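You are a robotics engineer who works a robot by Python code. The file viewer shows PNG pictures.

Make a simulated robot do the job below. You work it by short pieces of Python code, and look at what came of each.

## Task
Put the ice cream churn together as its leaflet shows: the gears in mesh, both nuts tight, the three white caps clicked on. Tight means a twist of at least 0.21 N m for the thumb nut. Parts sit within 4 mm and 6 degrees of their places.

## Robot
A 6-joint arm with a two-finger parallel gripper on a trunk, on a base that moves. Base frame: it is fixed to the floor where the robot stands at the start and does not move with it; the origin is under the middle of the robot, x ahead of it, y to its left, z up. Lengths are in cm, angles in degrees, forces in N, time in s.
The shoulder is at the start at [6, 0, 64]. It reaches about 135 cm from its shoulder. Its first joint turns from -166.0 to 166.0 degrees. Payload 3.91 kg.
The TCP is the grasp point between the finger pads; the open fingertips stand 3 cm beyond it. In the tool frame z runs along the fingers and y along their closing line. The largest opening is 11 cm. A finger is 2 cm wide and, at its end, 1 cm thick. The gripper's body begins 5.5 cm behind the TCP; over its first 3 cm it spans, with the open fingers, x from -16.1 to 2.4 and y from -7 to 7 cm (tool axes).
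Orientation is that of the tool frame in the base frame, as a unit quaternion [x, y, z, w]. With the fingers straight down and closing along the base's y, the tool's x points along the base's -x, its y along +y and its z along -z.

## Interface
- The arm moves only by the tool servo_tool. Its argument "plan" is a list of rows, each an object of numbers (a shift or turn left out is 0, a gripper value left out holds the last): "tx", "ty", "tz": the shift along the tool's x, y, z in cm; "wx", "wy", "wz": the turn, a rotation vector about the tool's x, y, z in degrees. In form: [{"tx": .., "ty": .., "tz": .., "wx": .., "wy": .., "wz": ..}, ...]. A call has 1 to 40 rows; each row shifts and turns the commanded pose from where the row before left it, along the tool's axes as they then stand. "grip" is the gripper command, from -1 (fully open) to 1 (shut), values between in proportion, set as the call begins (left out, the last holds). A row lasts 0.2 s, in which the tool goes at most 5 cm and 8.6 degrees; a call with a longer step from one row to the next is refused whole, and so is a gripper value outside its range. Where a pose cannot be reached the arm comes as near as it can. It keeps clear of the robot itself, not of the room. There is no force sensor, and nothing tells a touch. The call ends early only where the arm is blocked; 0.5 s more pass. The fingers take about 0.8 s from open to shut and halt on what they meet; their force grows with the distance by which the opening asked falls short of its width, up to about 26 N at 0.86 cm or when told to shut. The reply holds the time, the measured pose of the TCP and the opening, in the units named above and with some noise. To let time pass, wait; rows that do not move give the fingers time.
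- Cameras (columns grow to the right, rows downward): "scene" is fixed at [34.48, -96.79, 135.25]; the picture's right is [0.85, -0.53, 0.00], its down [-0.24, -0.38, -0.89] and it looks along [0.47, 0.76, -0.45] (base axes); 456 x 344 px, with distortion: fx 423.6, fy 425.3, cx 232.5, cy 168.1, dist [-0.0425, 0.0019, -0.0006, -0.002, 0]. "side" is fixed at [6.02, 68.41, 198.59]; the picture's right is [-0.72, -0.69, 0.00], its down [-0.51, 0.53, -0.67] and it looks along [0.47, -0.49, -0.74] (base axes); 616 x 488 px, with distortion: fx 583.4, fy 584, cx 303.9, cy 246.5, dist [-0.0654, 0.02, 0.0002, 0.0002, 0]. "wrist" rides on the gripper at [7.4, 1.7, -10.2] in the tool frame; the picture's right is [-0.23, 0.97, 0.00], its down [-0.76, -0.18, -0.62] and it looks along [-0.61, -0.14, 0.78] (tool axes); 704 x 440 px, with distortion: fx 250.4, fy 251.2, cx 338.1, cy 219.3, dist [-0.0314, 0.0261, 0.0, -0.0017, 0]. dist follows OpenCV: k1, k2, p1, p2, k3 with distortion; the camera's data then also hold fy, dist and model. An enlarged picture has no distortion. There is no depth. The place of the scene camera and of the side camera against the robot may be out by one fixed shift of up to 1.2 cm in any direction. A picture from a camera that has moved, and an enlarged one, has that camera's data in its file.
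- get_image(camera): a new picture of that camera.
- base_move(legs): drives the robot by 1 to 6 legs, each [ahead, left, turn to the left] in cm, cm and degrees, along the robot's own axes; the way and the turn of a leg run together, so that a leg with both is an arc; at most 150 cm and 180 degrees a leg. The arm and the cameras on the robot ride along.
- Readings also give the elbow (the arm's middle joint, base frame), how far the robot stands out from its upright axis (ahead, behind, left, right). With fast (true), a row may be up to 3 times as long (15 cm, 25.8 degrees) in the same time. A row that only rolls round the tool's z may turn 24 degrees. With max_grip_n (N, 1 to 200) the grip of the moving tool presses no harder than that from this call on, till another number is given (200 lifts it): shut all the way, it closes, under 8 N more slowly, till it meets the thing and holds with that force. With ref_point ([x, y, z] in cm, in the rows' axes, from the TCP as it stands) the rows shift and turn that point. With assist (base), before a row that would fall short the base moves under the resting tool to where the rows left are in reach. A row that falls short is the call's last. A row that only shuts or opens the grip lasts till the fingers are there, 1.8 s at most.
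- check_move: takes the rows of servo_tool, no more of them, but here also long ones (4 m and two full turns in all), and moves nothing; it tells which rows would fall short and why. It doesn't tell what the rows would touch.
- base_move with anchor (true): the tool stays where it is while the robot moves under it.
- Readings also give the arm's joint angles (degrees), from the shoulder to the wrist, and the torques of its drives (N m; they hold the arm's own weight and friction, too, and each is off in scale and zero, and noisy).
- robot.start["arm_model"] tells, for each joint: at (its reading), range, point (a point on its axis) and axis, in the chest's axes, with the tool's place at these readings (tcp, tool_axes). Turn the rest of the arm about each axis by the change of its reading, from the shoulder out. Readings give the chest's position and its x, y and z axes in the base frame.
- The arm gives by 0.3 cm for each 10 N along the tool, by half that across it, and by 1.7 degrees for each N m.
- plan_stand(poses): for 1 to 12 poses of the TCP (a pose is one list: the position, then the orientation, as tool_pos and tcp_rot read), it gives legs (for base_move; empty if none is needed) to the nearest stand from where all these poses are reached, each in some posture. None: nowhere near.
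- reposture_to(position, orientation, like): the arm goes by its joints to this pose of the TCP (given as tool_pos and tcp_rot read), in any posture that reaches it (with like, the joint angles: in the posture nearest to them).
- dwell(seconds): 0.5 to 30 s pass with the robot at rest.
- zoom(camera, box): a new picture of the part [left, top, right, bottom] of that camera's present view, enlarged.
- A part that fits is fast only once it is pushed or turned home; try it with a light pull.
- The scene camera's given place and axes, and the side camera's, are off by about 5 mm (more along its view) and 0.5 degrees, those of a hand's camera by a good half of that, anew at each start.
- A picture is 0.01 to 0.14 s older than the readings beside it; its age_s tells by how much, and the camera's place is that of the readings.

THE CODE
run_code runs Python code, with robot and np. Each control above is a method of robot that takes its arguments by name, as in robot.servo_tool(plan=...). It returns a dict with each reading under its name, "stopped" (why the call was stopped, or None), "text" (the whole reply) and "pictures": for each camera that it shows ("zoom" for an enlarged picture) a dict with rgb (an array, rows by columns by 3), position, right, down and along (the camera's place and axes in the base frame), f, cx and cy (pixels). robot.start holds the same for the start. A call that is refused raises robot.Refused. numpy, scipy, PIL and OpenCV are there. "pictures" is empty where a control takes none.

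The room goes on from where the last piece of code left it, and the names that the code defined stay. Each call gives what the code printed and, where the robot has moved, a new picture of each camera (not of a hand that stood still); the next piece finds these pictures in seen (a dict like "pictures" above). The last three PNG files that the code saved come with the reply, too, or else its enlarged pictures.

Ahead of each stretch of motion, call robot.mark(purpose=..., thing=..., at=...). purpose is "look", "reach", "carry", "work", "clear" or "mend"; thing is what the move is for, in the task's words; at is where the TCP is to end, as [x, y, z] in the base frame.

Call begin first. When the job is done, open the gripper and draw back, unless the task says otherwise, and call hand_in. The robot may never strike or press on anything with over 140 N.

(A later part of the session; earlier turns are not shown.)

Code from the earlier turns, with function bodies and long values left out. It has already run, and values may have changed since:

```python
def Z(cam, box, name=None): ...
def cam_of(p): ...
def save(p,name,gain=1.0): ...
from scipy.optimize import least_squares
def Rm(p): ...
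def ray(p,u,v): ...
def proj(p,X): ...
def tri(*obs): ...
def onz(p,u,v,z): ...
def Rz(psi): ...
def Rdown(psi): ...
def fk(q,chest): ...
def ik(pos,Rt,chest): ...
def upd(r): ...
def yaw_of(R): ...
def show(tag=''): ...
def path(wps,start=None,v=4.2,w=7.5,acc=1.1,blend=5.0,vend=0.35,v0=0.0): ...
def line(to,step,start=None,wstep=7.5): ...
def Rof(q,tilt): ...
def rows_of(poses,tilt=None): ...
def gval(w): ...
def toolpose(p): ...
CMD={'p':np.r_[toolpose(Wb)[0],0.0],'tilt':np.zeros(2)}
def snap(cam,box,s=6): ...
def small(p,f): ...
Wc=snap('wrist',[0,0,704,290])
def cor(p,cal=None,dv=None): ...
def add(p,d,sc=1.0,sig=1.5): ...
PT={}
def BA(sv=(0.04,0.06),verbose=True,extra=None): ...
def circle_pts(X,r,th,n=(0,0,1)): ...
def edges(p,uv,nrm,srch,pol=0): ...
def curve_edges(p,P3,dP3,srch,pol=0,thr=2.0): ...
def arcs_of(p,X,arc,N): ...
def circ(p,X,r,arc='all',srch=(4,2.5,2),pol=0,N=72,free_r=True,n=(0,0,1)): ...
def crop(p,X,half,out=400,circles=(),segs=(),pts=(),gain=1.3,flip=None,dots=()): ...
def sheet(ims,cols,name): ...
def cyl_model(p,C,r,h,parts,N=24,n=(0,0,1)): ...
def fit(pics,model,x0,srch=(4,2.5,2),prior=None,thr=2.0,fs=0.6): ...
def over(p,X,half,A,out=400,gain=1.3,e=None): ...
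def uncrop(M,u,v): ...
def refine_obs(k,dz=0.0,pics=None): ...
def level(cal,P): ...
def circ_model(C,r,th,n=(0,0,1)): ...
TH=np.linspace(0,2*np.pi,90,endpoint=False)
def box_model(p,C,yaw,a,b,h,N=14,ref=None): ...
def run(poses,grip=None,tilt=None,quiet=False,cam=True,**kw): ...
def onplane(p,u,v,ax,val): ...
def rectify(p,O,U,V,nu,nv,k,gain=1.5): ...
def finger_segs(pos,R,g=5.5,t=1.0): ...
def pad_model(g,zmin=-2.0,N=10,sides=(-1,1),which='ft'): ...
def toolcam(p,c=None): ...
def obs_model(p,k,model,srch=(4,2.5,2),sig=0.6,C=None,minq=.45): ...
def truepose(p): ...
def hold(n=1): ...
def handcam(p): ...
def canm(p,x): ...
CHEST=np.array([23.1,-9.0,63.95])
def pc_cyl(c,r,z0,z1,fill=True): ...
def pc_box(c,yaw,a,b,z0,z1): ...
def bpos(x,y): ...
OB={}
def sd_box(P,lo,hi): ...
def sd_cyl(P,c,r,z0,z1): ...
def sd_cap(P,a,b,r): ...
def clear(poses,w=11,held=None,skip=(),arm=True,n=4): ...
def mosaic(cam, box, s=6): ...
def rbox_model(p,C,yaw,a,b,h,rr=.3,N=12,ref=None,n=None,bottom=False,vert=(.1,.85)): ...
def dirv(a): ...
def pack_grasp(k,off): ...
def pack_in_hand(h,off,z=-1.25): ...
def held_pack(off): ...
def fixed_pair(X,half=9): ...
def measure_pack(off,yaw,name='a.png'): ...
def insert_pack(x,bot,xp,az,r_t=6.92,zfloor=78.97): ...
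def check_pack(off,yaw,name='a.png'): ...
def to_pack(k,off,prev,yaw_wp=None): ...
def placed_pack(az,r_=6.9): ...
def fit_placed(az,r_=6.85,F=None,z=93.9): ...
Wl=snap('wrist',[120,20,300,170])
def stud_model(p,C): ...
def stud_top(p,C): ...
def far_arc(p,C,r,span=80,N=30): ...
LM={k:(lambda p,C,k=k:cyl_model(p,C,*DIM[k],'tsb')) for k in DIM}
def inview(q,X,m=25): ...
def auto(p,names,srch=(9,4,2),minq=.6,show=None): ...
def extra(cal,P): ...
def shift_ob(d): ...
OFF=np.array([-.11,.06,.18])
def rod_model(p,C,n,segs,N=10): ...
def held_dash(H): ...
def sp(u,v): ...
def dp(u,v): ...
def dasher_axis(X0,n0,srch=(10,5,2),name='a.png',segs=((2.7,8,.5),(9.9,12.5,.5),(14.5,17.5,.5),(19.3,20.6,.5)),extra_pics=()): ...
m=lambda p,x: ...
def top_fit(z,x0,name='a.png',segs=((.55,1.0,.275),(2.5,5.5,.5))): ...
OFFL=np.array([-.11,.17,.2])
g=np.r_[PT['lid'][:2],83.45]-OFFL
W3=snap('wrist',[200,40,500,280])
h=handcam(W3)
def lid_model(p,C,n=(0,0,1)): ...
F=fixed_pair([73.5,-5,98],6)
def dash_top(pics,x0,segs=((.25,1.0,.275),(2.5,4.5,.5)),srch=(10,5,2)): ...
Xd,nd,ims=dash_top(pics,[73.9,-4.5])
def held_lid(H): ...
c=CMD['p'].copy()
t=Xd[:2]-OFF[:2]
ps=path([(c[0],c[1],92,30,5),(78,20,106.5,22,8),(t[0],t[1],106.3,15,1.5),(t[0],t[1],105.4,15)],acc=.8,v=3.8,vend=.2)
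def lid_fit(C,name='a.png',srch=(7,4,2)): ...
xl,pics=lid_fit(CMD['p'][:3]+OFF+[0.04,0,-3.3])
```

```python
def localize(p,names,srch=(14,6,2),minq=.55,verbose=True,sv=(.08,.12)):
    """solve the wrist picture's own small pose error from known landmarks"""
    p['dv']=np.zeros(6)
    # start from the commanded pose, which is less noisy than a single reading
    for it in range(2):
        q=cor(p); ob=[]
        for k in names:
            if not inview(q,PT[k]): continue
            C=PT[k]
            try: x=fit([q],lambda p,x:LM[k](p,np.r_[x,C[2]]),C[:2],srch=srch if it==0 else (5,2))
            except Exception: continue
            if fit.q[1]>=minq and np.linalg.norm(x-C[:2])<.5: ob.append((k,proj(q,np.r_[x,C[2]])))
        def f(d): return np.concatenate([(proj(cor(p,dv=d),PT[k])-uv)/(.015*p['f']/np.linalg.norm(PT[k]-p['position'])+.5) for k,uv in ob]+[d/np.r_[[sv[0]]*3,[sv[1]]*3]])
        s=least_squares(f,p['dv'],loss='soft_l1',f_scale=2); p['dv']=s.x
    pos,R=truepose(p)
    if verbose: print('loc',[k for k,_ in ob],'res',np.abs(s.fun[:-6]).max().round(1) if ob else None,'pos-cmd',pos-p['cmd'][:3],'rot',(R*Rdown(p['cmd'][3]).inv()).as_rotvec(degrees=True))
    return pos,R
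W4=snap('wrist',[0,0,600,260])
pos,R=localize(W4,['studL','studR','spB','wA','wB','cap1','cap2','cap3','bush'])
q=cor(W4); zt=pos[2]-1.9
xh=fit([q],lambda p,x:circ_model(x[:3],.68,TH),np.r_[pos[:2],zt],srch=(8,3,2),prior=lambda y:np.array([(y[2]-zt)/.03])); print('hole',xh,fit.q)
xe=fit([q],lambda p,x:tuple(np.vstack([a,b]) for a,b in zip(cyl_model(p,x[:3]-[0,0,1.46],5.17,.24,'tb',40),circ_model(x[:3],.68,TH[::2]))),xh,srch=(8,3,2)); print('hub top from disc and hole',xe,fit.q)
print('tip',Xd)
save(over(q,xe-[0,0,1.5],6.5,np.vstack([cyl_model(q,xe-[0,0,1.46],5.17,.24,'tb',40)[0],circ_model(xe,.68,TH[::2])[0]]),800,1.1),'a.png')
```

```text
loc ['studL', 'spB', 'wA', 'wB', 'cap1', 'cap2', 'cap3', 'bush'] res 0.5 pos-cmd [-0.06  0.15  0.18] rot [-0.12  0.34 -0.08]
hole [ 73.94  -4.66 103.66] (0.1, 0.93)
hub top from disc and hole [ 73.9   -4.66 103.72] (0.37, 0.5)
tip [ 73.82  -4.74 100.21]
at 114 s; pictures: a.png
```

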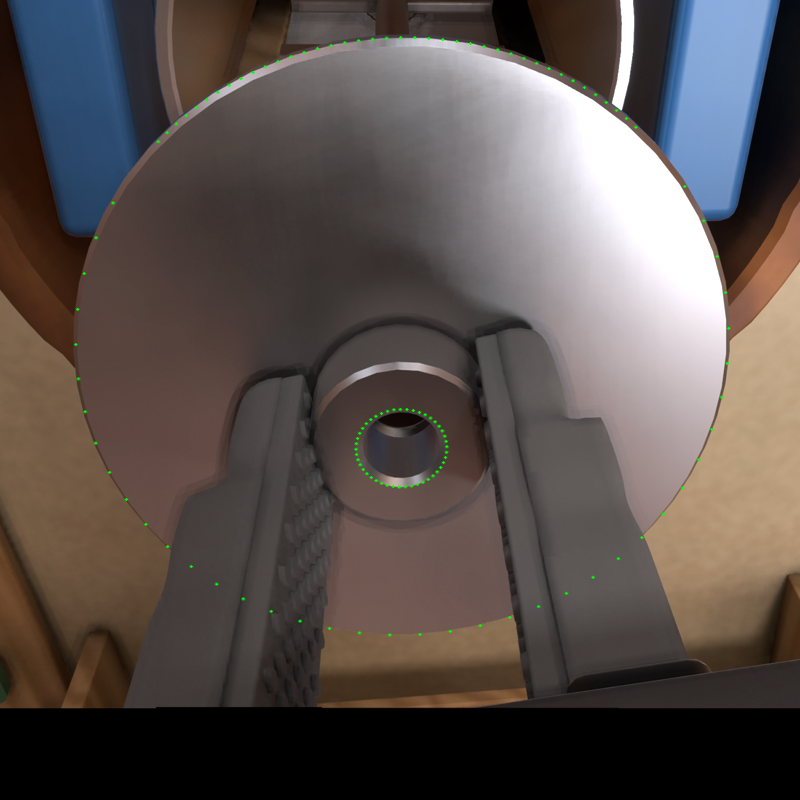

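```python
d=np.array([73.93-73.90,-4.80+4.70]); yw=15
def LP(x,y,zb): return np.array([x+d[0],y+d[1],zb+3.4,yw])
a=LP(73.80,-4.745,100.5); b=LP(73.63,-4.755,99.1); c_=LP(73.57,-4.76,98.5)
r=run(line(a,.55)+line(b,.4,start=a)+line(c_,.3,start=b),tilt=[.08,-.35])
W5=snap('wrist',[285,130,402,220]); h=handcam(W5)
F=fixed_pair([73,-4.8,98],7)
sheet([crop(h,[0.05,0,-2],2,620,gain=1.4)]+[crop(cor(p),[73,-4.8,98],6,620,gain=1.5,segs=[[Xd,Xd-8*nd]]) for p in F],3,'a.png')
```

```text
t 116.7 cmd [ 73.6   -4.86 101.9   15.  ] read-cmd [-0.1   0.11  0.24] cam-cmd [0.   0.14 0.22] rot [-0.05 -0.12 -0.13] w 2.54 tau [  0.2  -18.36 -25.52   0.11  -0.35   0.03]
at 117 s; pictures: scene, wrist, side, a.png
```

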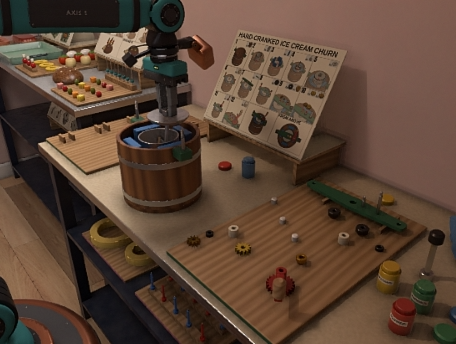

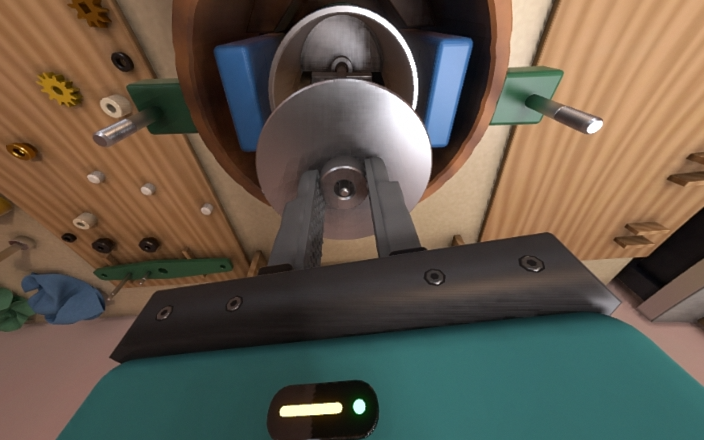

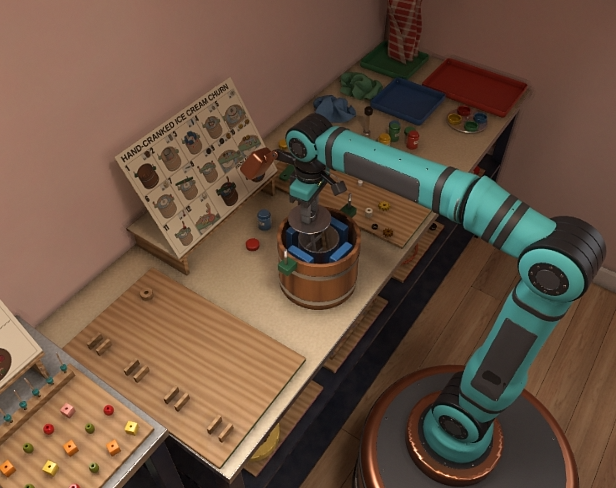

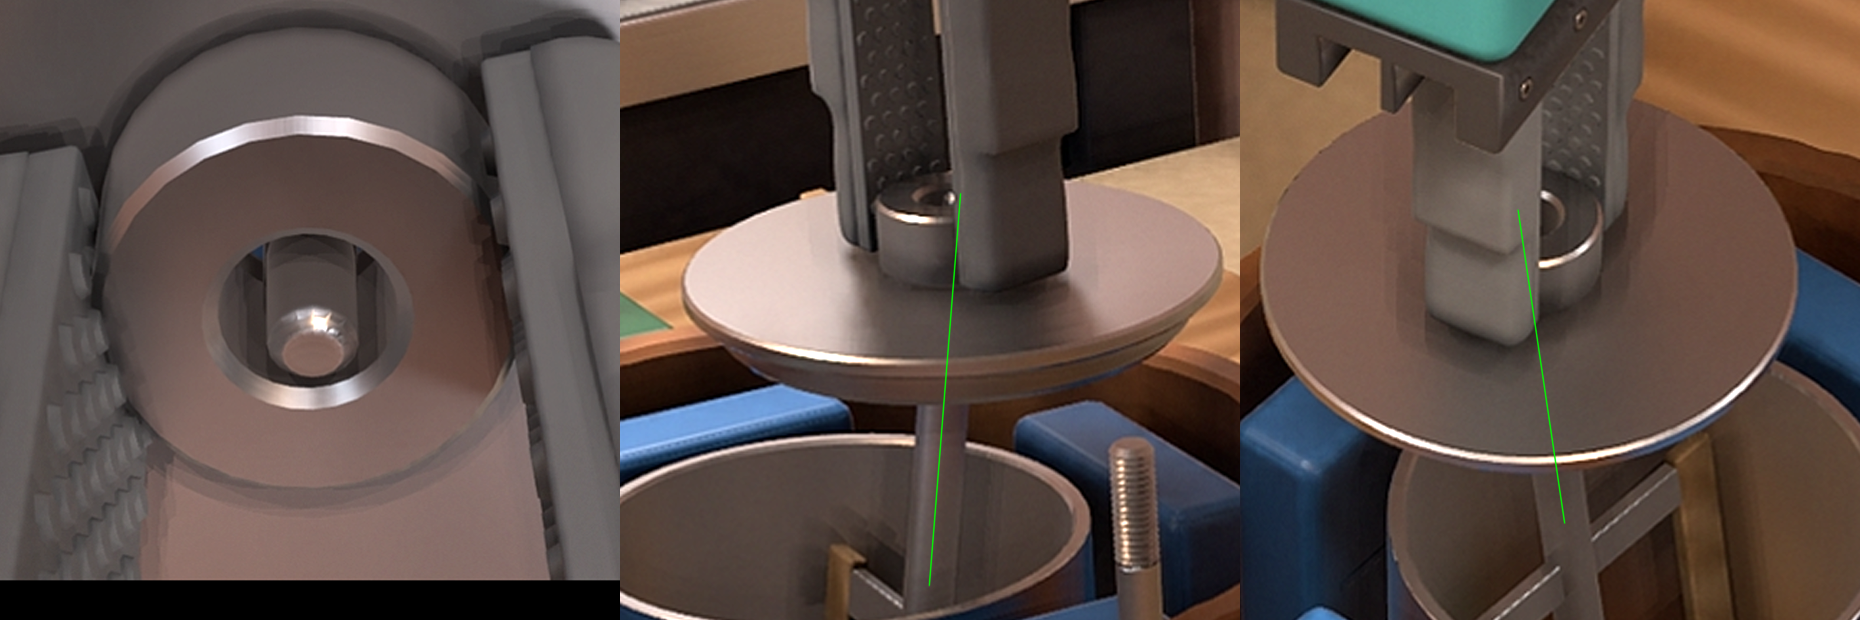

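```python
cx_,cy_=PT['canb'][:2]
a=LP(cx_+.03,cy_,98.55); b=LP(cx_+.05,cy_,97.6); c_=LP(cx_+.06,cy_,95.15)
ps=path([a],v=.9,acc=.4,vend=.15); ps+=line(b,.32,start=a)+path([c_],start=b,v=.9,acc=.4,v0=.3,vend=.2)
r=run(ps)
W6=snap('wrist',[0,0,704,300]); pos,R=localize(W6,['studL','studR','spA','spB','wB','cap1','cap2','cap3','bush'])
q=cor(W6); zt=pos[2]-1.88
mm=lambda p,x:cyl_model(p,np.r_[x,zt-1.46],5.17,.24,'tb',40)
xe=fit([q],mm,pos[:2],srch=(8,3,2)); print('lid',xe,'can',PT['canb'],fit.q)
F=fixed_pair([70.6,-4.9,96],7)
sheet([over(q,np.r_[xe,zt-1.5],6.5,mm(q,xe)[0],620,1.2)]+[crop(cor(p),[70.6,-4.9,96],6.5,620,gain=1.5) for p in F],3,'a.png')
```

```text
t 119.4 cmd [70.67 -4.98 98.55 15.  ] read-cmd [-0.2   0.08  0.29] cam-cmd [-0.27  0.15  0.35] rot [-0.07 -0.01 -0.21] w 2.54 tau [ -0.37 -15.44 -25.77   0.15  -0.34   0.07] 
loc ['studR', 'spA', 'spB', 'wB', 'cap1', 'cap2', 'bush'] res 0.7 pos-cmd [-0.18  0.15  0.29] rot [ 0.08 -0.37 -0.09]
lid [70.57 -4.88] can [70.58 -4.88 93.98] (0.4, 0.39)
at 119 s; pictures: scene, wrist, side, a.png
```

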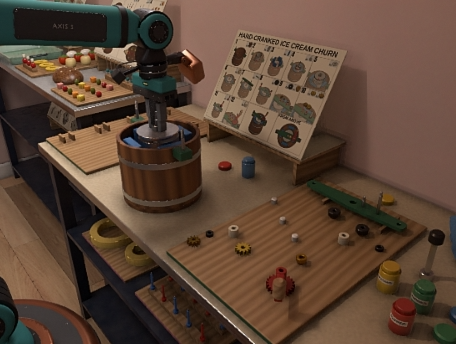

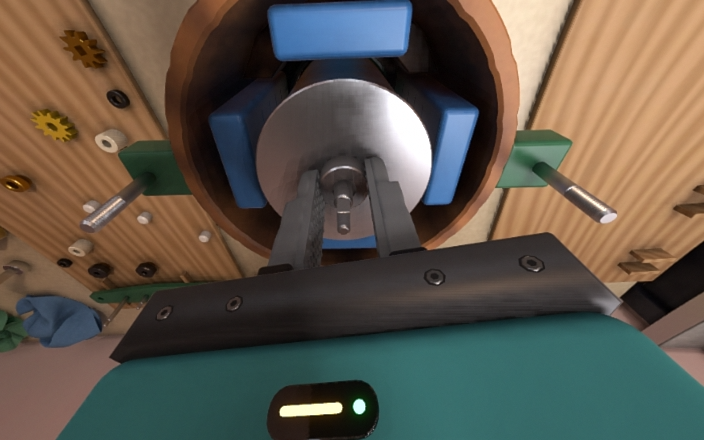

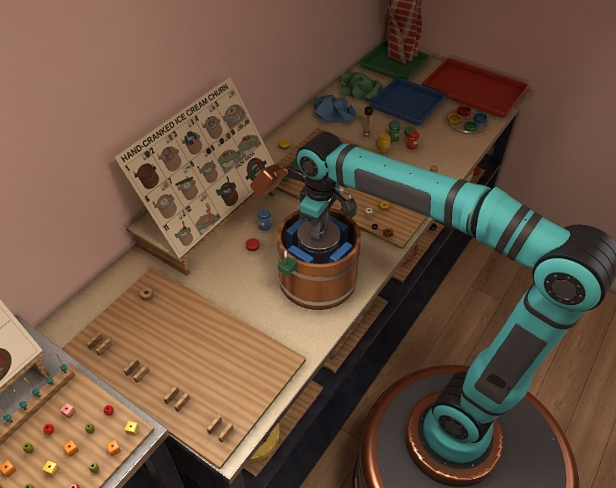

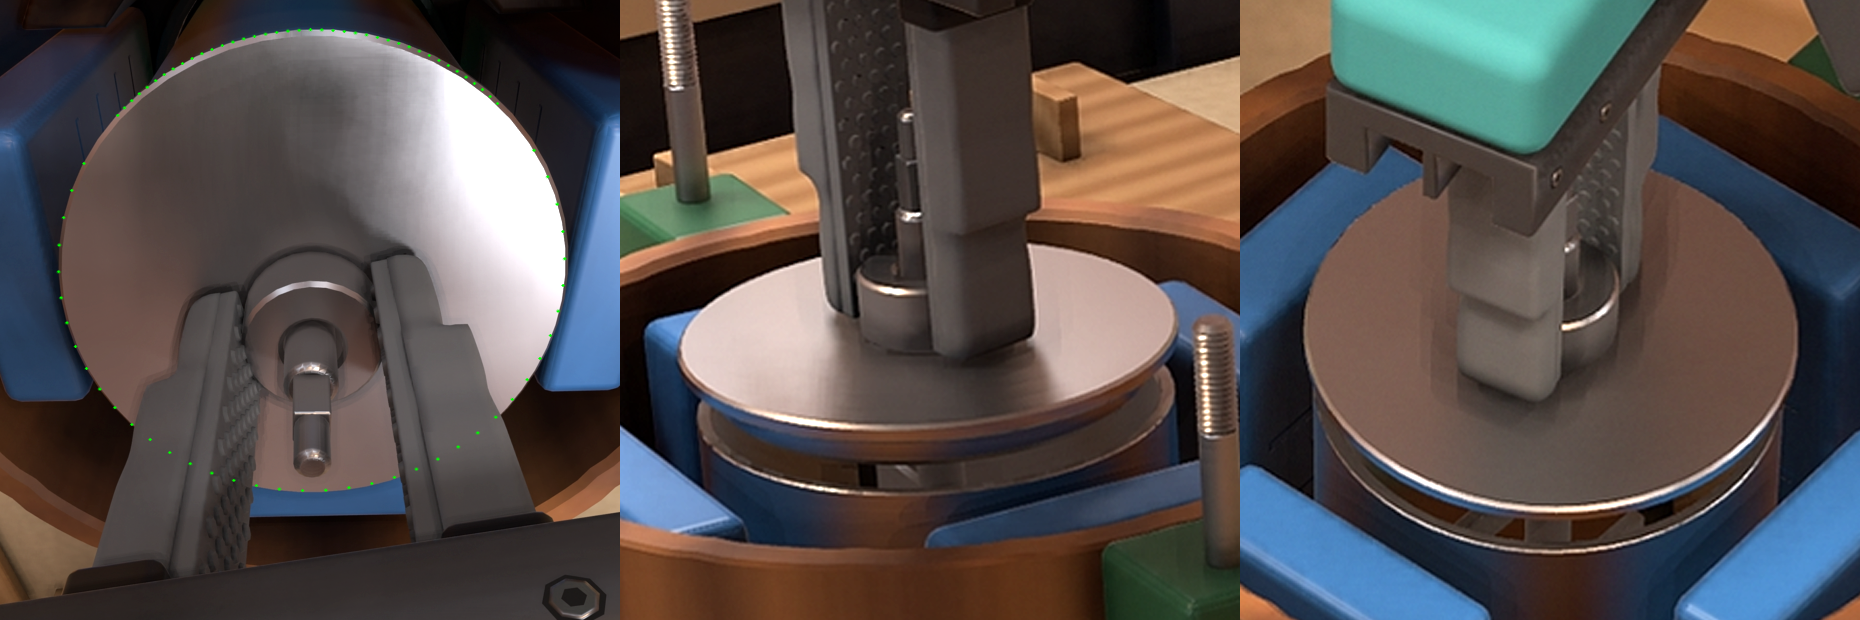

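```python
c=CMD['p'].copy()
robot.mark(purpose='work',thing='the lid, pressed home on the can',at=[70.58,-4.88,97.5])
r=run(line([c[0]+.01,c[1],c[2]-1.7,c[3]],.3),tilt=[.03,-.15])
W7=snap('wrist',[0,0,704,300]); pos,R=localize(W7,['studL','studR','spA','spB','wB','cap1','cap2','cap3','bush']); print(pos)
F=fixed_pair([70.6,-4.9,96],7)
sheet([crop(cor(p),[70.6,-4.9,95],6.5,900,gain=1.5,circles=[([70.58,-4.88,94.25],5.17)]) for p in F],2,'a.png')
```

```text
t 120.9 cmd [70.68 -4.98 96.85 15.  ] read-cmd [-0.11  0.13  0.87] cam-cmd [-0.14  0.13  0.83] rot [ 0.16 -0.05 -0.17] w 2.54 tau [  0.84  -7.97 -17.65  -0.06  -0.81  -0.08] 
loc ['spA', 'spB', 'wB', 'cap1', 'cap2'] res 0.5 pos-cmd [-0.13  0.12  0.81] rot [ 0.11 -0.24 -0.11]
[70.55 -4.86 97.66]
at 121 s; pictures: scene, wrist, side, a.png
```

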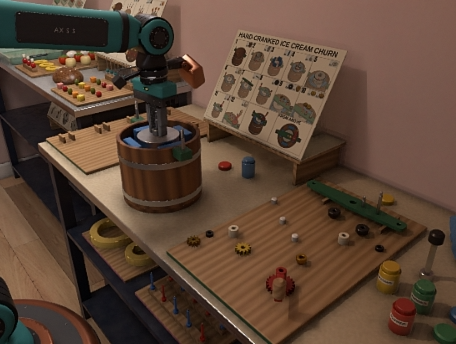

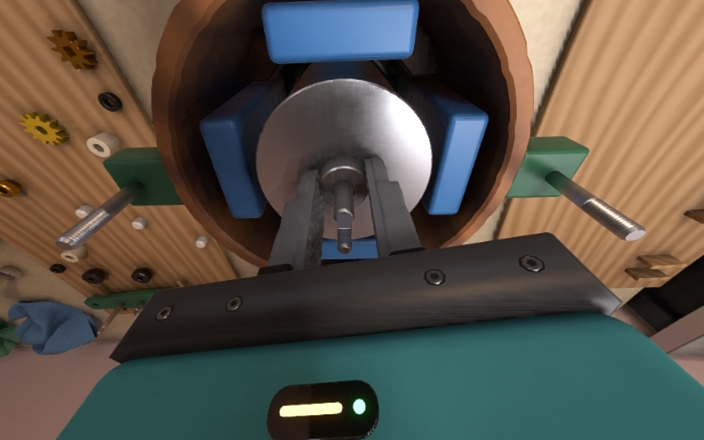

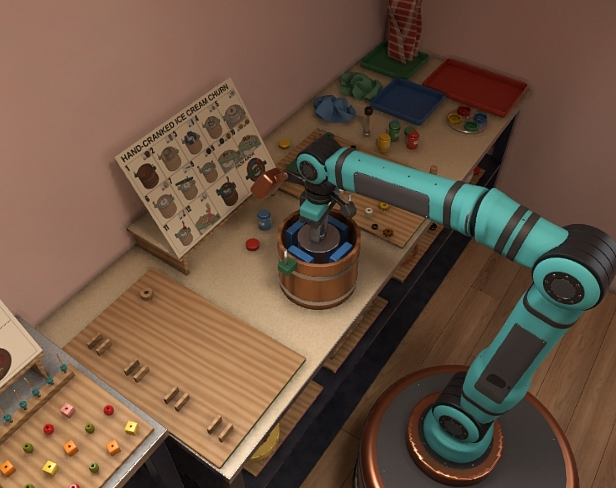

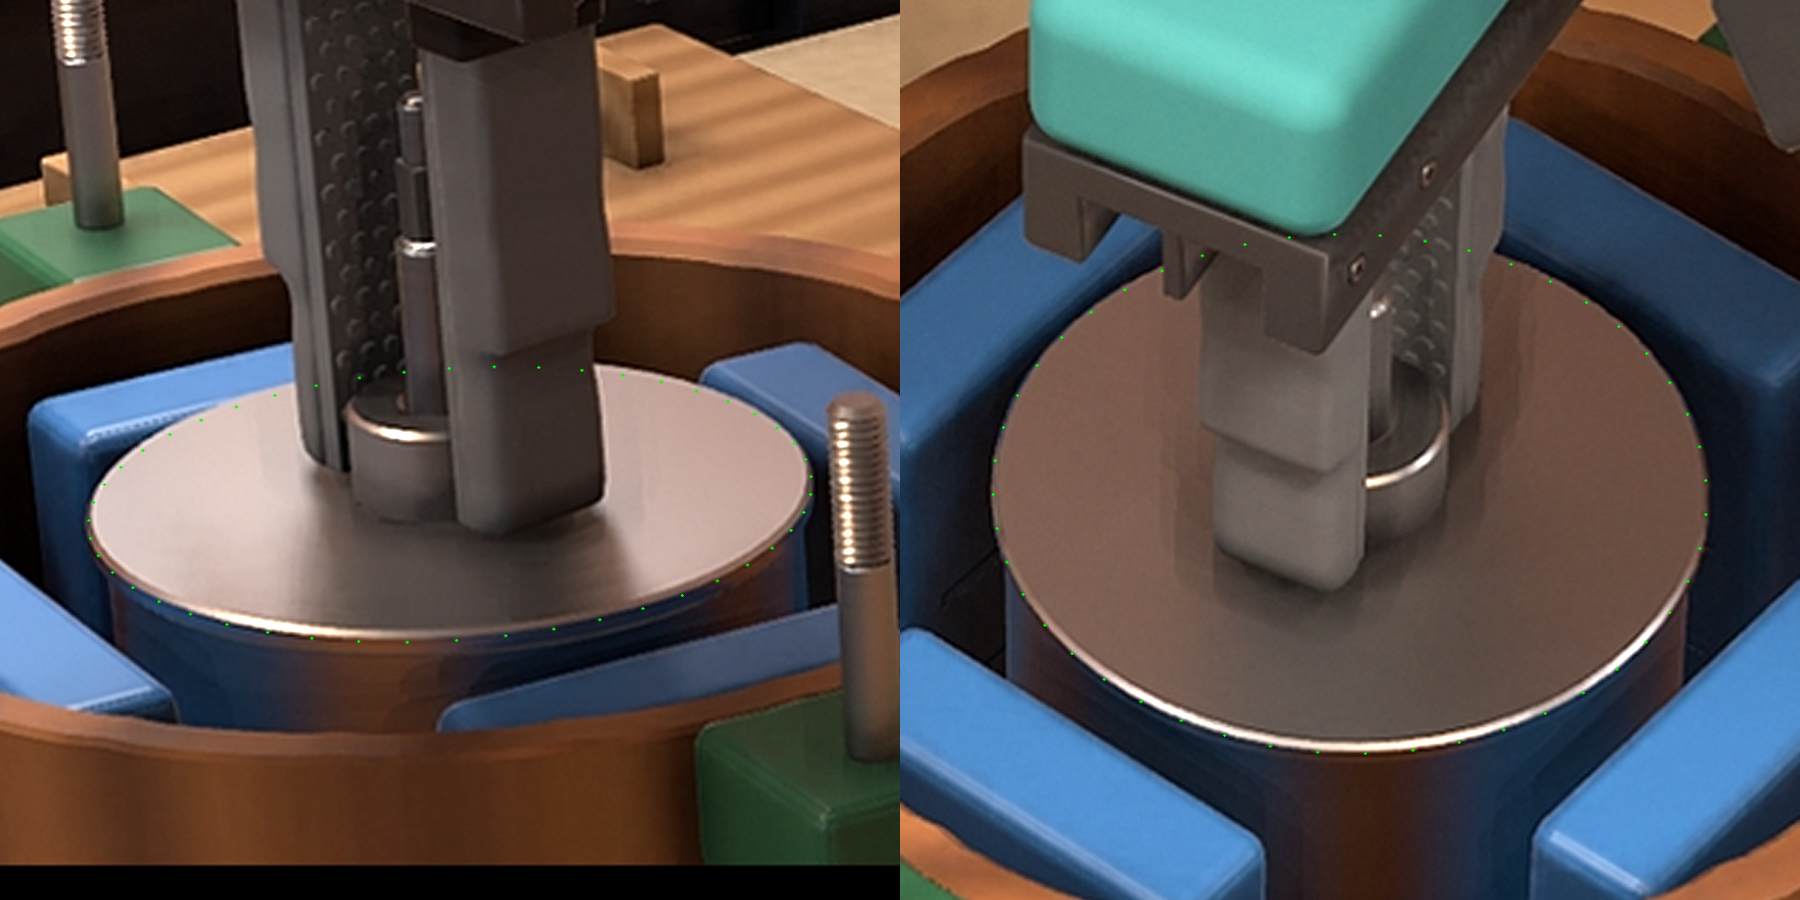

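```python
def release(op,up=0.0,thing=''):
    c=CMD['p'].copy(); robot.mark(purpose='clear',thing=thing,at=[c[0],c[1],c[2]+7])
    if up: run([c+[0,0,up,0]],quiet=True,cam=False)
    run(hold(),grip=op,quiet=True,cam=False)
OB['dash']=pc_cyl(PT['canb'],.5,95,100.5); OB['lid']=np.vstack([pc_cyl(PT['canb'],5.2,94,94.35),pc_cyl(PT['canb'],1.3,94.4,95.75)])
OFF=np.array([-.13,.12,.24]); OFFR=np.array([-.12,.05,.2])
release(4.2,.55,'the lid')
c=CMD['p'].copy(); g=np.r_[PT['spA'][:2],82.6]-OFFR
ps=path([(c[0],c[1],106.5,c[3],2.5),(74.5,-27,104.5,0,7),(g[0],g[1],91,-5,4),(g[0],g[1],g[2],-5)],vend=.25)
clear(ps,4.2,n=8)
robot.mark(purpose='reach',thing='spacer 1',at=list(g+OFFR))
r=run(ps,tilt=[0,-.1])
def handsnap(box=(270,110,420,240)):
    w=snap('wrist',list(box)); return w,handcam(w)
w,h=handsnap(); 
def near_arc(p,C,r,span=55,N=24):
    v=np.array(p['position'])-C; a0=np.arctan2(v[1],v[0]); return circ_model(C,r,a0+np.radians(np.linspace(-span,span,N)))
def cat(*ms): return tuple(np.vstack(a) for a in zip(*ms))
m=lambda p,x:cyl_model(p,x[:3],x[3],x[4],'tsb',30)
x=fit([h],m,[0,0,-1.8,1.1,1.75],srch=(20,8,3,2),prior=lambda y:np.array([(y[3]-1.1)/.005])); print(x,fit.q)
save(over(h,x[:3]-[0,0,.7],2.3,m(h,x)[0],900,1.1),'a.png')
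```

```text
rows 18 clear: [('finger', 'lid', 0.05, 0.0), ('finger', 'grd', 0.87, 17.5), ('finger', 'spA', 0.98, 17.0), ('finger', 'dash', 1.49, 3.5), ('finger', 'can', 1.71, 0.0), ('finger', 'studR', 2.33, 9.5), ('body', 'dash', 2.4, 0.0), ('finger', 'p3', 2.61, 0.0)]
t 126.6 cmd [ 75.65 -32.05  82.4   -5.  ] read-cmd [-0.21  0.09  0.25] cam-cmd [-0.03  0.17  0.3 ] rot [-0.13  0.05  0.09] w 4.18 tau [ -0.92 -26.15 -23.69   0.14  -0.3    0.03] 
[ 0.09 -0.   -1.82  1.1   1.78] (0.15, 0.9)
at 127 s; pictures: scene, wrist, side, a.png
```

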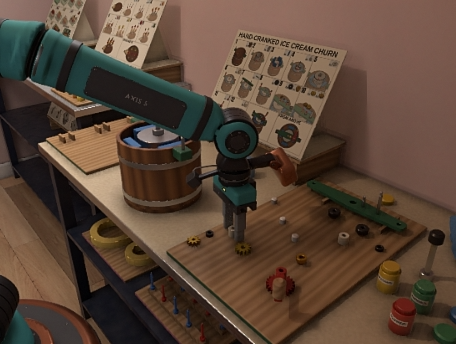

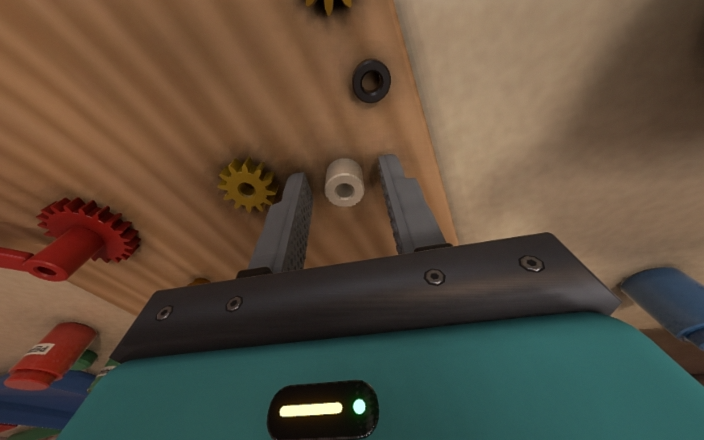

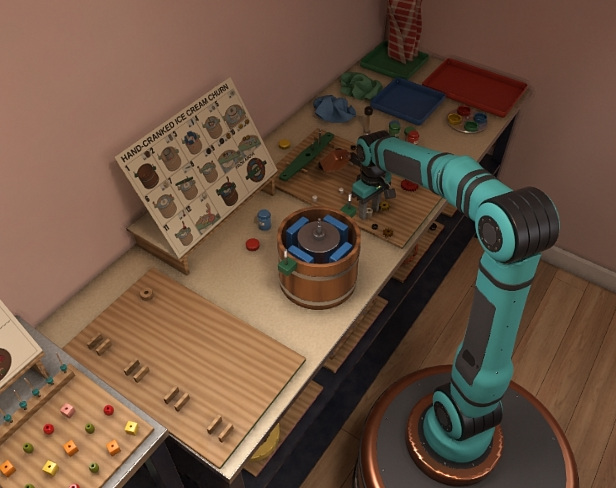

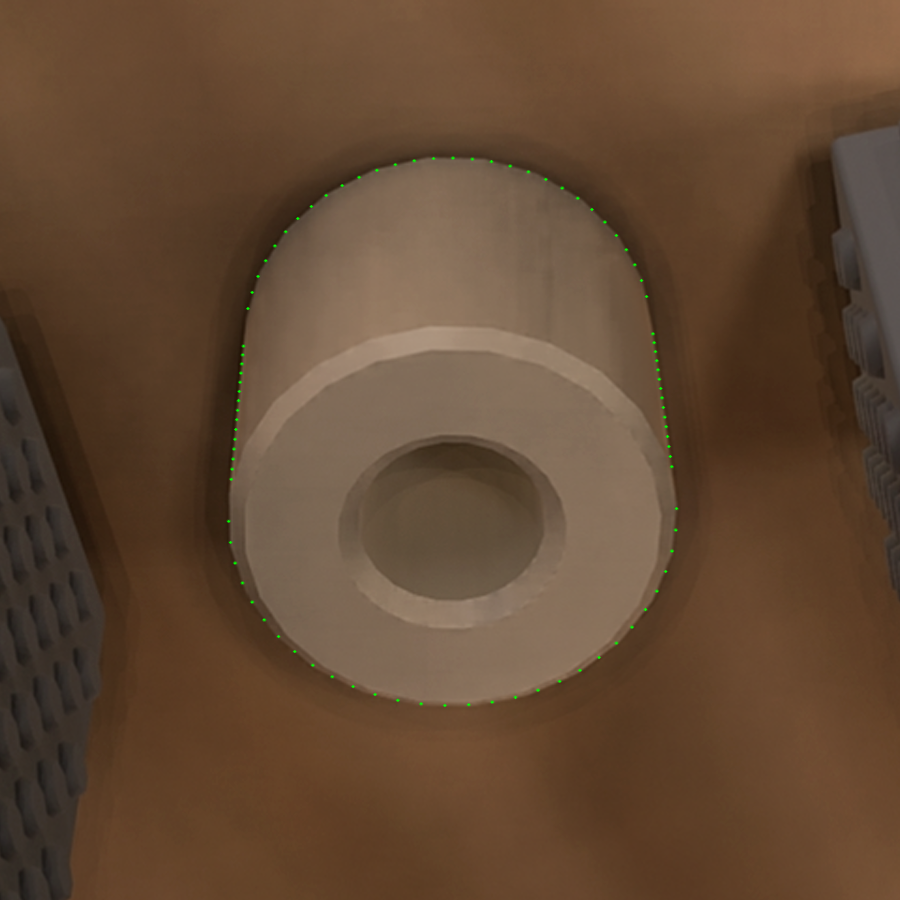

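```python
W8=snap('wrist',[0,0,420,290])
def hover_path(tgt,yaw,zc,via=None,ztop=None,drop=2.0):
    """from the tray up, over and down onto a hover pose; tgt is the commanded xy"""
    c=CMD['p'].copy(); ztop=zc+drop if ztop is None else ztop
    d=np.array(tgt)-c[:2]; L=np.linalg.norm(d)
    wps=[(c[0],c[1],c[2]+min(10,(ztop-c[2])*.45),c[3],5)]
    wps+=via if via else [(c[0]+d[0]*.45,c[1]+d[1]*.45,ztop+.8,c[3]+(yaw-c[3])*.7,7)]
    wps+=[(tgt[0],tgt[1],ztop,yaw,1.4),(tgt[0],tgt[1],zc,yaw)]
    return path(wps,acc=.9,v=4.0,vend=.2)
def held_cyl(x,r_,z0,z1): return lambda H:sd_cyl(H,x,r_,z0,z1)
r=run(hold(),grip=0)
inh=np.array([.09,0]); yw=0
t=PT['studR'][:2]-OFF[:2]-Rz(yw).apply(np.r_[inh,0])[:2]
ps=hover_path(t,yw,103.96-OFF[2]); clear(ps,2.2,held_cyl(inh,1.1,-3.66,-1.76),skip=['spA'],n=6)
robot.mark(purpose='carry',thing='spacer 1, onto the right stud',at=[*PT['studR'][:2],98.45])
r=run(ps)
def sp_model(p,x): return cat(far_arc(p,x[:3],1.095,45),near_arc(p,x[:3]-[0,0,1.78],1.095,50),circ_model(x[:3]+[0,0,.06],.555,TH[::3]))
W9=snap('wrist',[100,0,704,290]); pos,R=localize(W9,['studL','spB','wB','cap1','cap2','cap3','bush','crank']); h=handcam(W9)
xs=fit([h],sp_model,[.09,0,-1.82],srch=(10,4,2),prior=lambda y:np.array([(y[2]+1.82)/.02])); print('spacer',xs,fit.q)
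zs=PT['studR'][2]-pos[2]
ms=lambda p,x:rod_model(p,np.r_[x,zs],[0,0],[(2.5,4.7,.395)],20)
xt=fit([h],ms,[.09,0],srch=(14,6,2)); print('stud',xt,zs,fit.q)
F=fixed_pair(PT['studR']+[0,0,1],4)
sheet([over(h,[0,0,-4.5],3.3,np.vstack([sp_model(h,xs)[0],ms(h,xt)[0],circle_pts(np.r_[xt,zs-5.0],.395,TH[::3])]),660,1.2)]+[crop(cor(p),PT['studR']+[0,0,.5],3,660,gain=1.5) for p in F],3,'a.png')
```

```text
t 127.2 cmd [ 75.65 -32.05  82.4   -5.  ] read-cmd [-0.12  0.12  0.25] cam-cmd [-0.18  0.14  0.31] rot [-0.05  0.14  0.1 ] w 2.07 tau [ -0.29 -26.06 -23.68   0.2   -0.34  -0.01] 
rows 14 clear: [('held', 'studR', 0.25, 14.0), ('finger', 'studR', 1.07, 14.0), ('finger', 'grd', 1.87, 0.0), ('held', 'grd', 2.97, 0.0), ('finger', 'wA', 3.0, 0.0), ('held', 'wA', 3.5, 0.0)]
t 130.5 cmd [ 71.44 -17.28 103.72   0.  ] read-cmd [0.01 0.18 0.28] cam-cmd [-0.07  0.13  0.18] rot [ 0.08 -0.18  0.05] w 1.96 tau [ -0.87 -15.5  -25.13   0.13  -0.29   0.03] 
loc ['spB', 'wB', 'cap2', 'cap3', 'bush', 'crank'] res 0.4 pos-cmd [-0.09  0.12  0.2 ] rot [ 0.07 -0.21  0.04]
spacer [ 0.02 -0.01 -1.79] (0.35, 0.69)
stud [ 0.17 -0.04] -4.119665019939916 (0.15, 0.82)
at 131 s; pictures: scene, wrist, side, a.png
```

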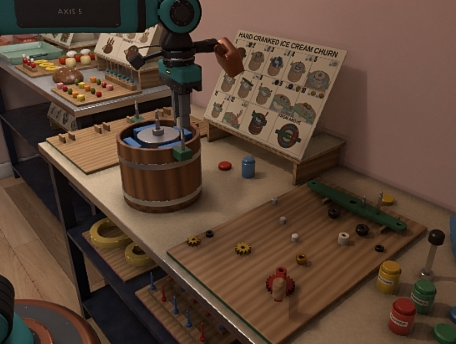

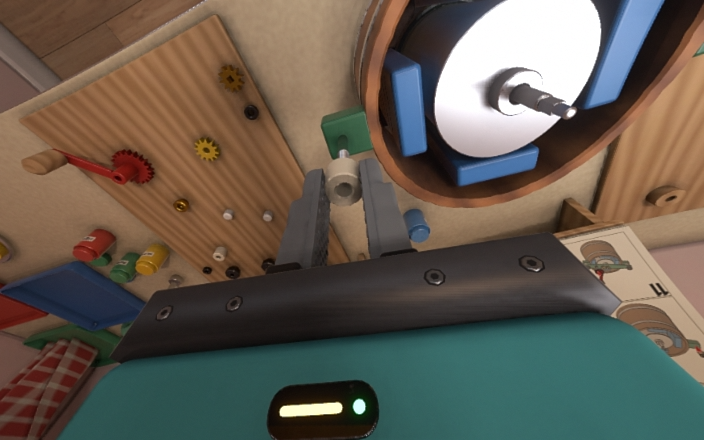

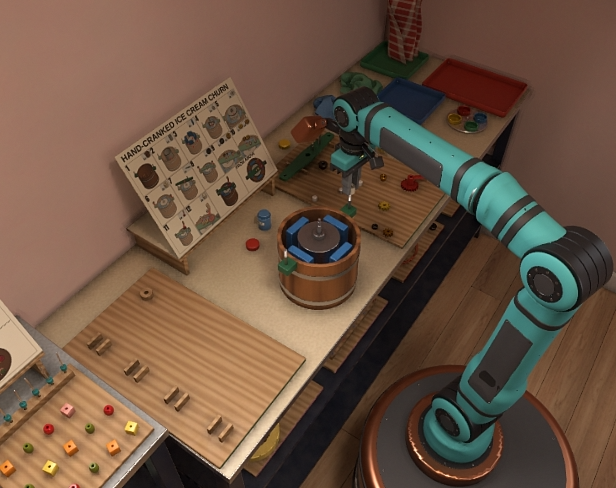

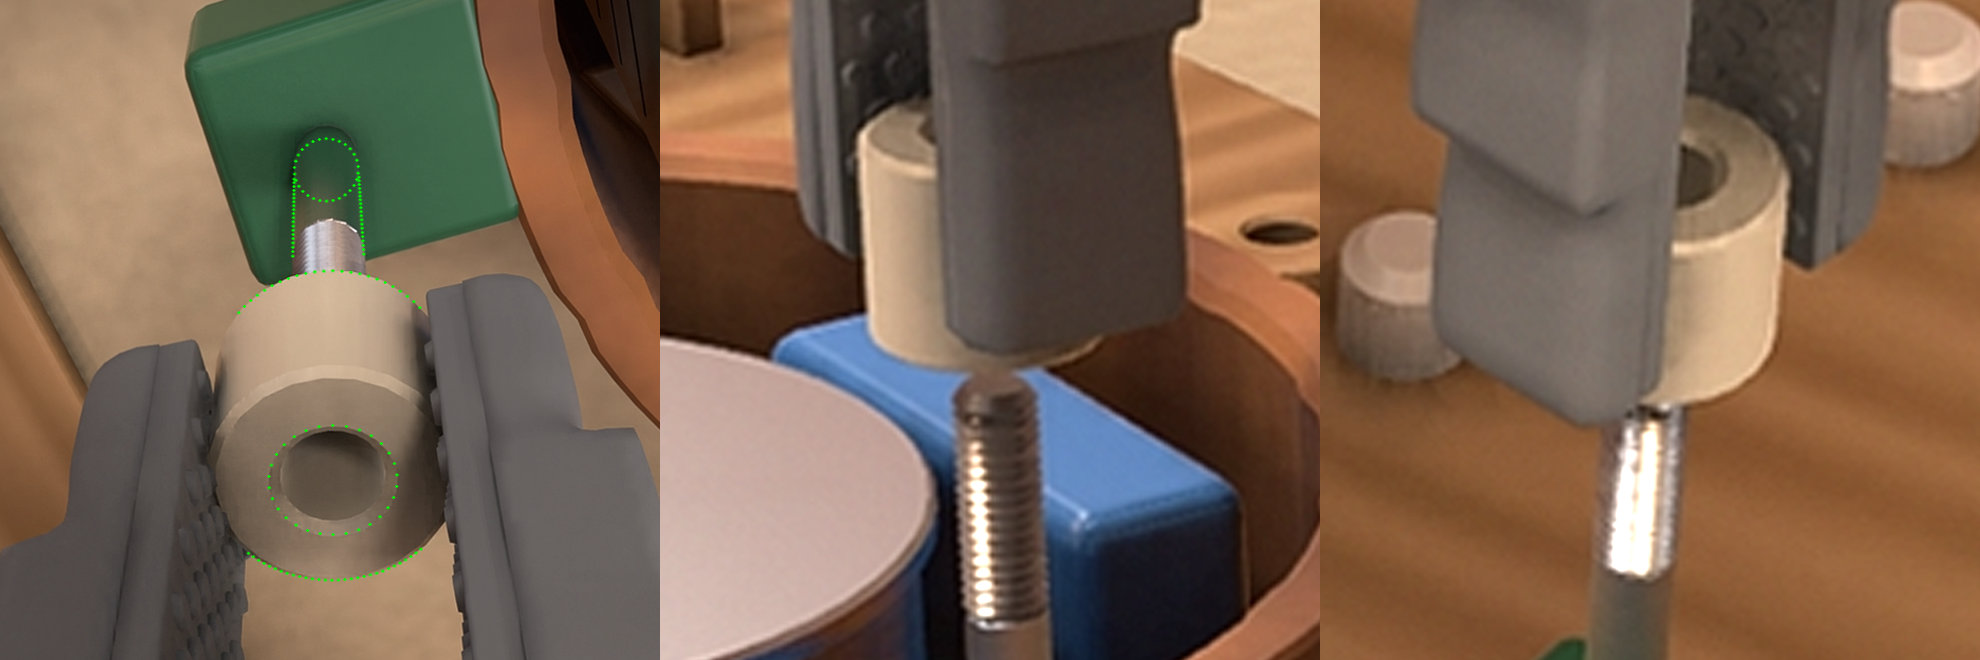

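```python
def descend(dxy,dz,gap,slow=.3,fast=.8,entry=.8,dyaw=0):
    """shift while closing the gap, enter slowly, slide on, land slowly"""
    c=CMD['p'].copy(); a=c+[dxy[0],dxy[1],-max(gap-.15,0.0),dyaw]; ps=line(a,.4)
    z_end=c[2]+dz; b=a.copy(); b[2]=max(z_end,c[2]-gap-entry); ps+=line(b,slow,start=a)
    if b[2]>z_end+1e-3:
        e=b.copy(); e[2]=z_end; ps+=path([e],start=b,v=fast,acc=.3,v0=slow,vend=.2)
    return ps
r=run(descend([.05,-.01],-5.55,.47))
w=snap('wrist',[100,0,704,290]); pos,R=localize(w,['studL','spB','wB','cap1','cap2','cap3','bush','crank']); h=handcam(w)
xs=fit([h],sp_model,[.02,0,-1.79],srch=(10,4,2),prior=lambda y:np.array([(y[0]-.02)/.02])); print('spacer',xs,fit.q,'bottom z',pos[2]+xs[2]-1.85)
F=fixed_pair(PT['studR']-[0,0,3],4)
sheet([over(h,[0,0,-2],3.3,sp_model(h,xs)[0],660,1.2)]+[crop(cor(p),PT['studR']-[0,0,3.5],3,660,gain=1.5) for p in F],3,'a.png')
```

```text
t 133.4 cmd [ 71.49 -17.29  98.17   0.  ] read-cmd [0.04 0.18 0.34] cam-cmd [-0.08  0.21  0.38] rot [ 0.22 -0.17 -0.07] w 1.96 tau [ -0.28 -15.96 -24.26   0.03  -0.31  -0.03] 
loc ['spB', 'cap2', 'cap3', 'bush'] res 1.0 pos-cmd [-0.09  0.16  0.34] rot [ 0.17 -0.2  -0.03]
spacer [ 0.01 -0.01 -1.77] (0.36, 0.6) bottom z 94.89493078931231
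at 133 s; pictures: scene, wrist, side, a.png
```

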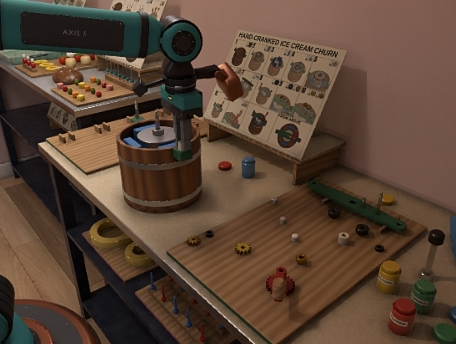

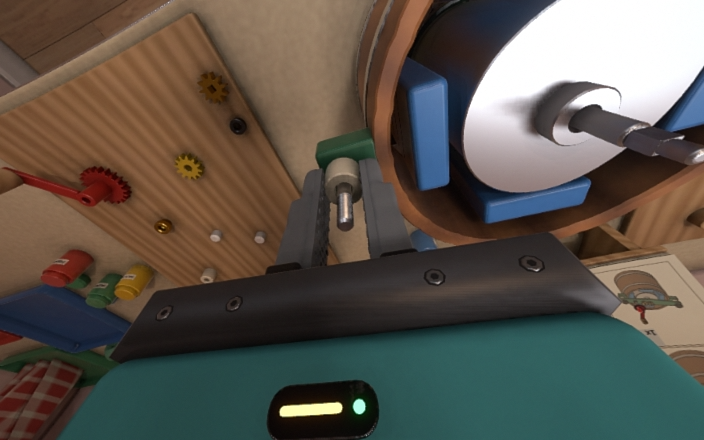

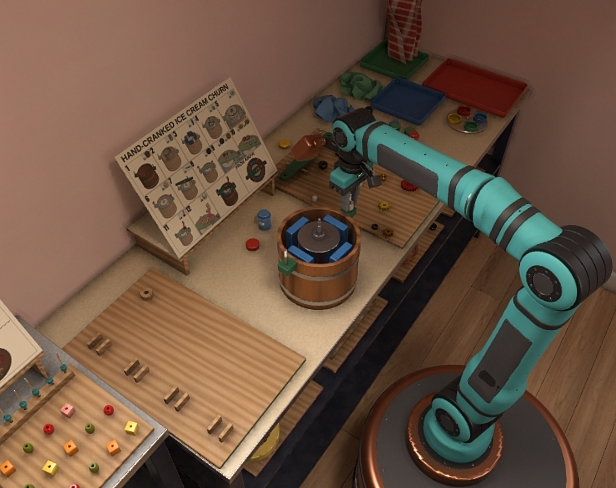

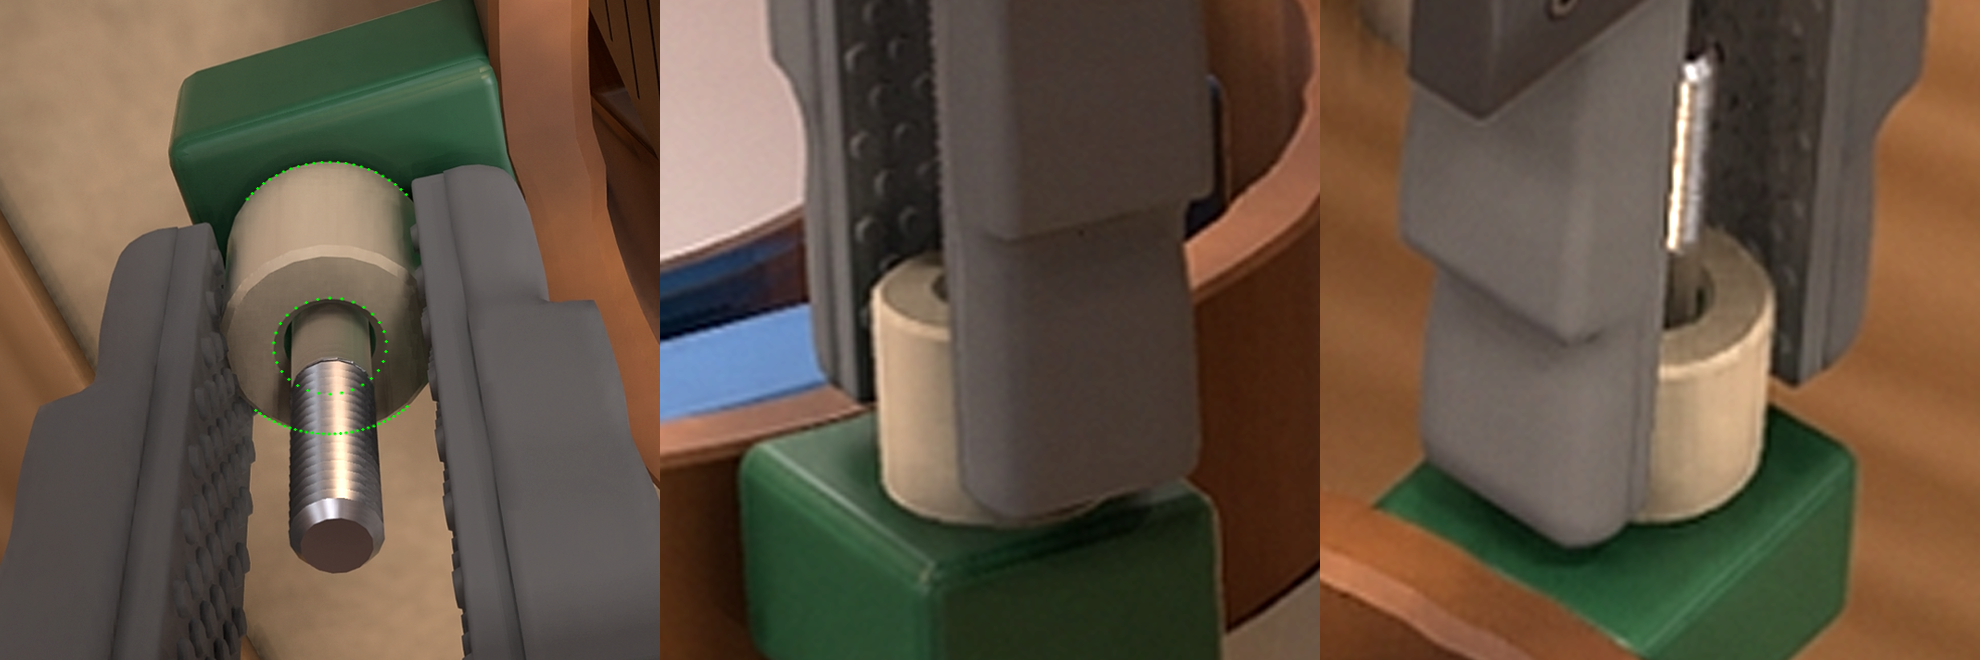

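```python
import re
def clear(poses,w=11,held=None,skip=(),arm=True,n=5):
    best={}; P0=[CMD['p']]+list(poses); PS=[P0[0]]+[a+(b-a)*t for a,b in zip(P0[:-1],P0[1:]) for t in(.5,1)]
    for i,q in enumerate(PS):
        Ri=Rz(q[3]).inv()
        if arm and (i%6==0 or i==len(PS)-1):
            jq,e=ik(q[:3],Rdown(q[3]),CHEST); pts=fk(jq,CHEST)[2]
            if e>.05 or abs(jq[6])>168 or abs(jq[5])>113: print('IK problem',q,jq,e)
        else: pts=None
        for k,P in OB.items():
            if k in skip: continue
            ds={}
            if np.abs(P[:,:2].mean(0)-q[:2]).max()<45 or k=='wall':
                H=Ri.apply(P-q[:3]-[0,0,.2]); Hy=np.c_[H[:,0],np.abs(H[:,1]),H[:,2]]
                ds['finger']=min(sd_box(Hy,[-1,w/2,-3],[1,w/2+1,-.9]).min(),sd_box(Hy,[-1.1,w/2,-1],[1.1,w/2+1.6,5.5]).min())
                ds['body']=min(sd_box(H,[-2.4,-7,5.5],[4.5,7,18]).min(),sd_box(H,[9,-4.5,5.5],[16.6,4.5,18]).min(),sd_box(H,[-12,-3,8],[-4,7,16]).min())
                if held: ds['held']=held(H).min()
            if pts is not None: ds['arm']=min(sd_cap(P,pts[3],pts[4],7.5).min(),sd_cap(P,pts[4],pts[5],5.5).min(),sd_cap(P,pts[1],pts[3],7.5).min())
            for a,dv in ds.items():
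                if dv<best.get((a,k),(9e9,))[0]: best[(a,k)]=(dv,i/2)
    L=sorted(best.items(),key=lambda t:t[1][0])
    print('rows',len(poses),'clear:',[(a,k,round(float(d),2),i) for (a,k),(d,i) in L[:n]],'| body/arm',[(a,k,round(float(d),1)) for (a,k),(d,i) in L if a in('body','arm')][:3])
    return min(d for (a,k),(d,i) in L if a in('body','arm'))
def reach_path(g,yaw,zup,via=None):
    c=CMD['p'].copy(); d=g[:2]-c[:2]
    wps=[(c[0],c[1],zup,c[3],2.0)]+(via if via else [(c[0]+d[0]*.55,c[1]+d[1]*.55,zup-1.5,c[3]+(yaw-c[3])*.65,8)])+[(g[0],g[1],g[2]+8,yaw,4),(g[0],g[1],g[2],yaw)]
    return path(wps,vend=.25)
OB['spA']=pc_cyl(PT['studR'],1.1,94.85,96.75)
g=np.r_[PT['spB'][:2],82.6]-OFFR; ps=reach_path(g,-15,105.3); assert clear(ps,4.0)>1
release(4.0,0,'spacer 1')
robot.mark(purpose='reach',thing='spacer 2',at=list(g+OFFR))
r=run(ps,tilt=[-.05,-.05])
W10=snap('wrist',[100,0,704,290]); h=handcam(W10)
m=lambda p,x:cyl_model(p,x[:3],1.097,1.78,'tsb',30)
x=fit([h],m,[0,0,-1.8],srch=(20,8,3,2)); print(x,fit.q)
save(small(W10,.5),'a.png',1.3)
```

```text
rows 19 clear: [('finger', 'lugs', 0.51, 0.0), ('finger', 'bucket', 0.56, 0.0), ('finger', 'spA', 0.78, 0.0), ('finger', 'spB', 0.86, 18.0), ('body', 'bridge', 1.24, 19.0)] | body/arm [('body', 'bridge', 1.2), ('body', 'studR', 4.1), ('body', 'dash', 6.0)]
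t 138.2 cmd [ 94.22 -46.75  82.4  -15.  ] read-cmd [-0.33  0.04  0.2 ] cam-cmd [-0.22  0.01  0.19] rot [0.36 0.04 0.25] w 3.98 tau [ -0.68 -49.68 -24.23   0.09  -0.28   0.03] 
[ 0.11 -0.04 -1.76] (0.2, 0.87)
at 138 s; pictures: scene, wrist, side, a.png
```

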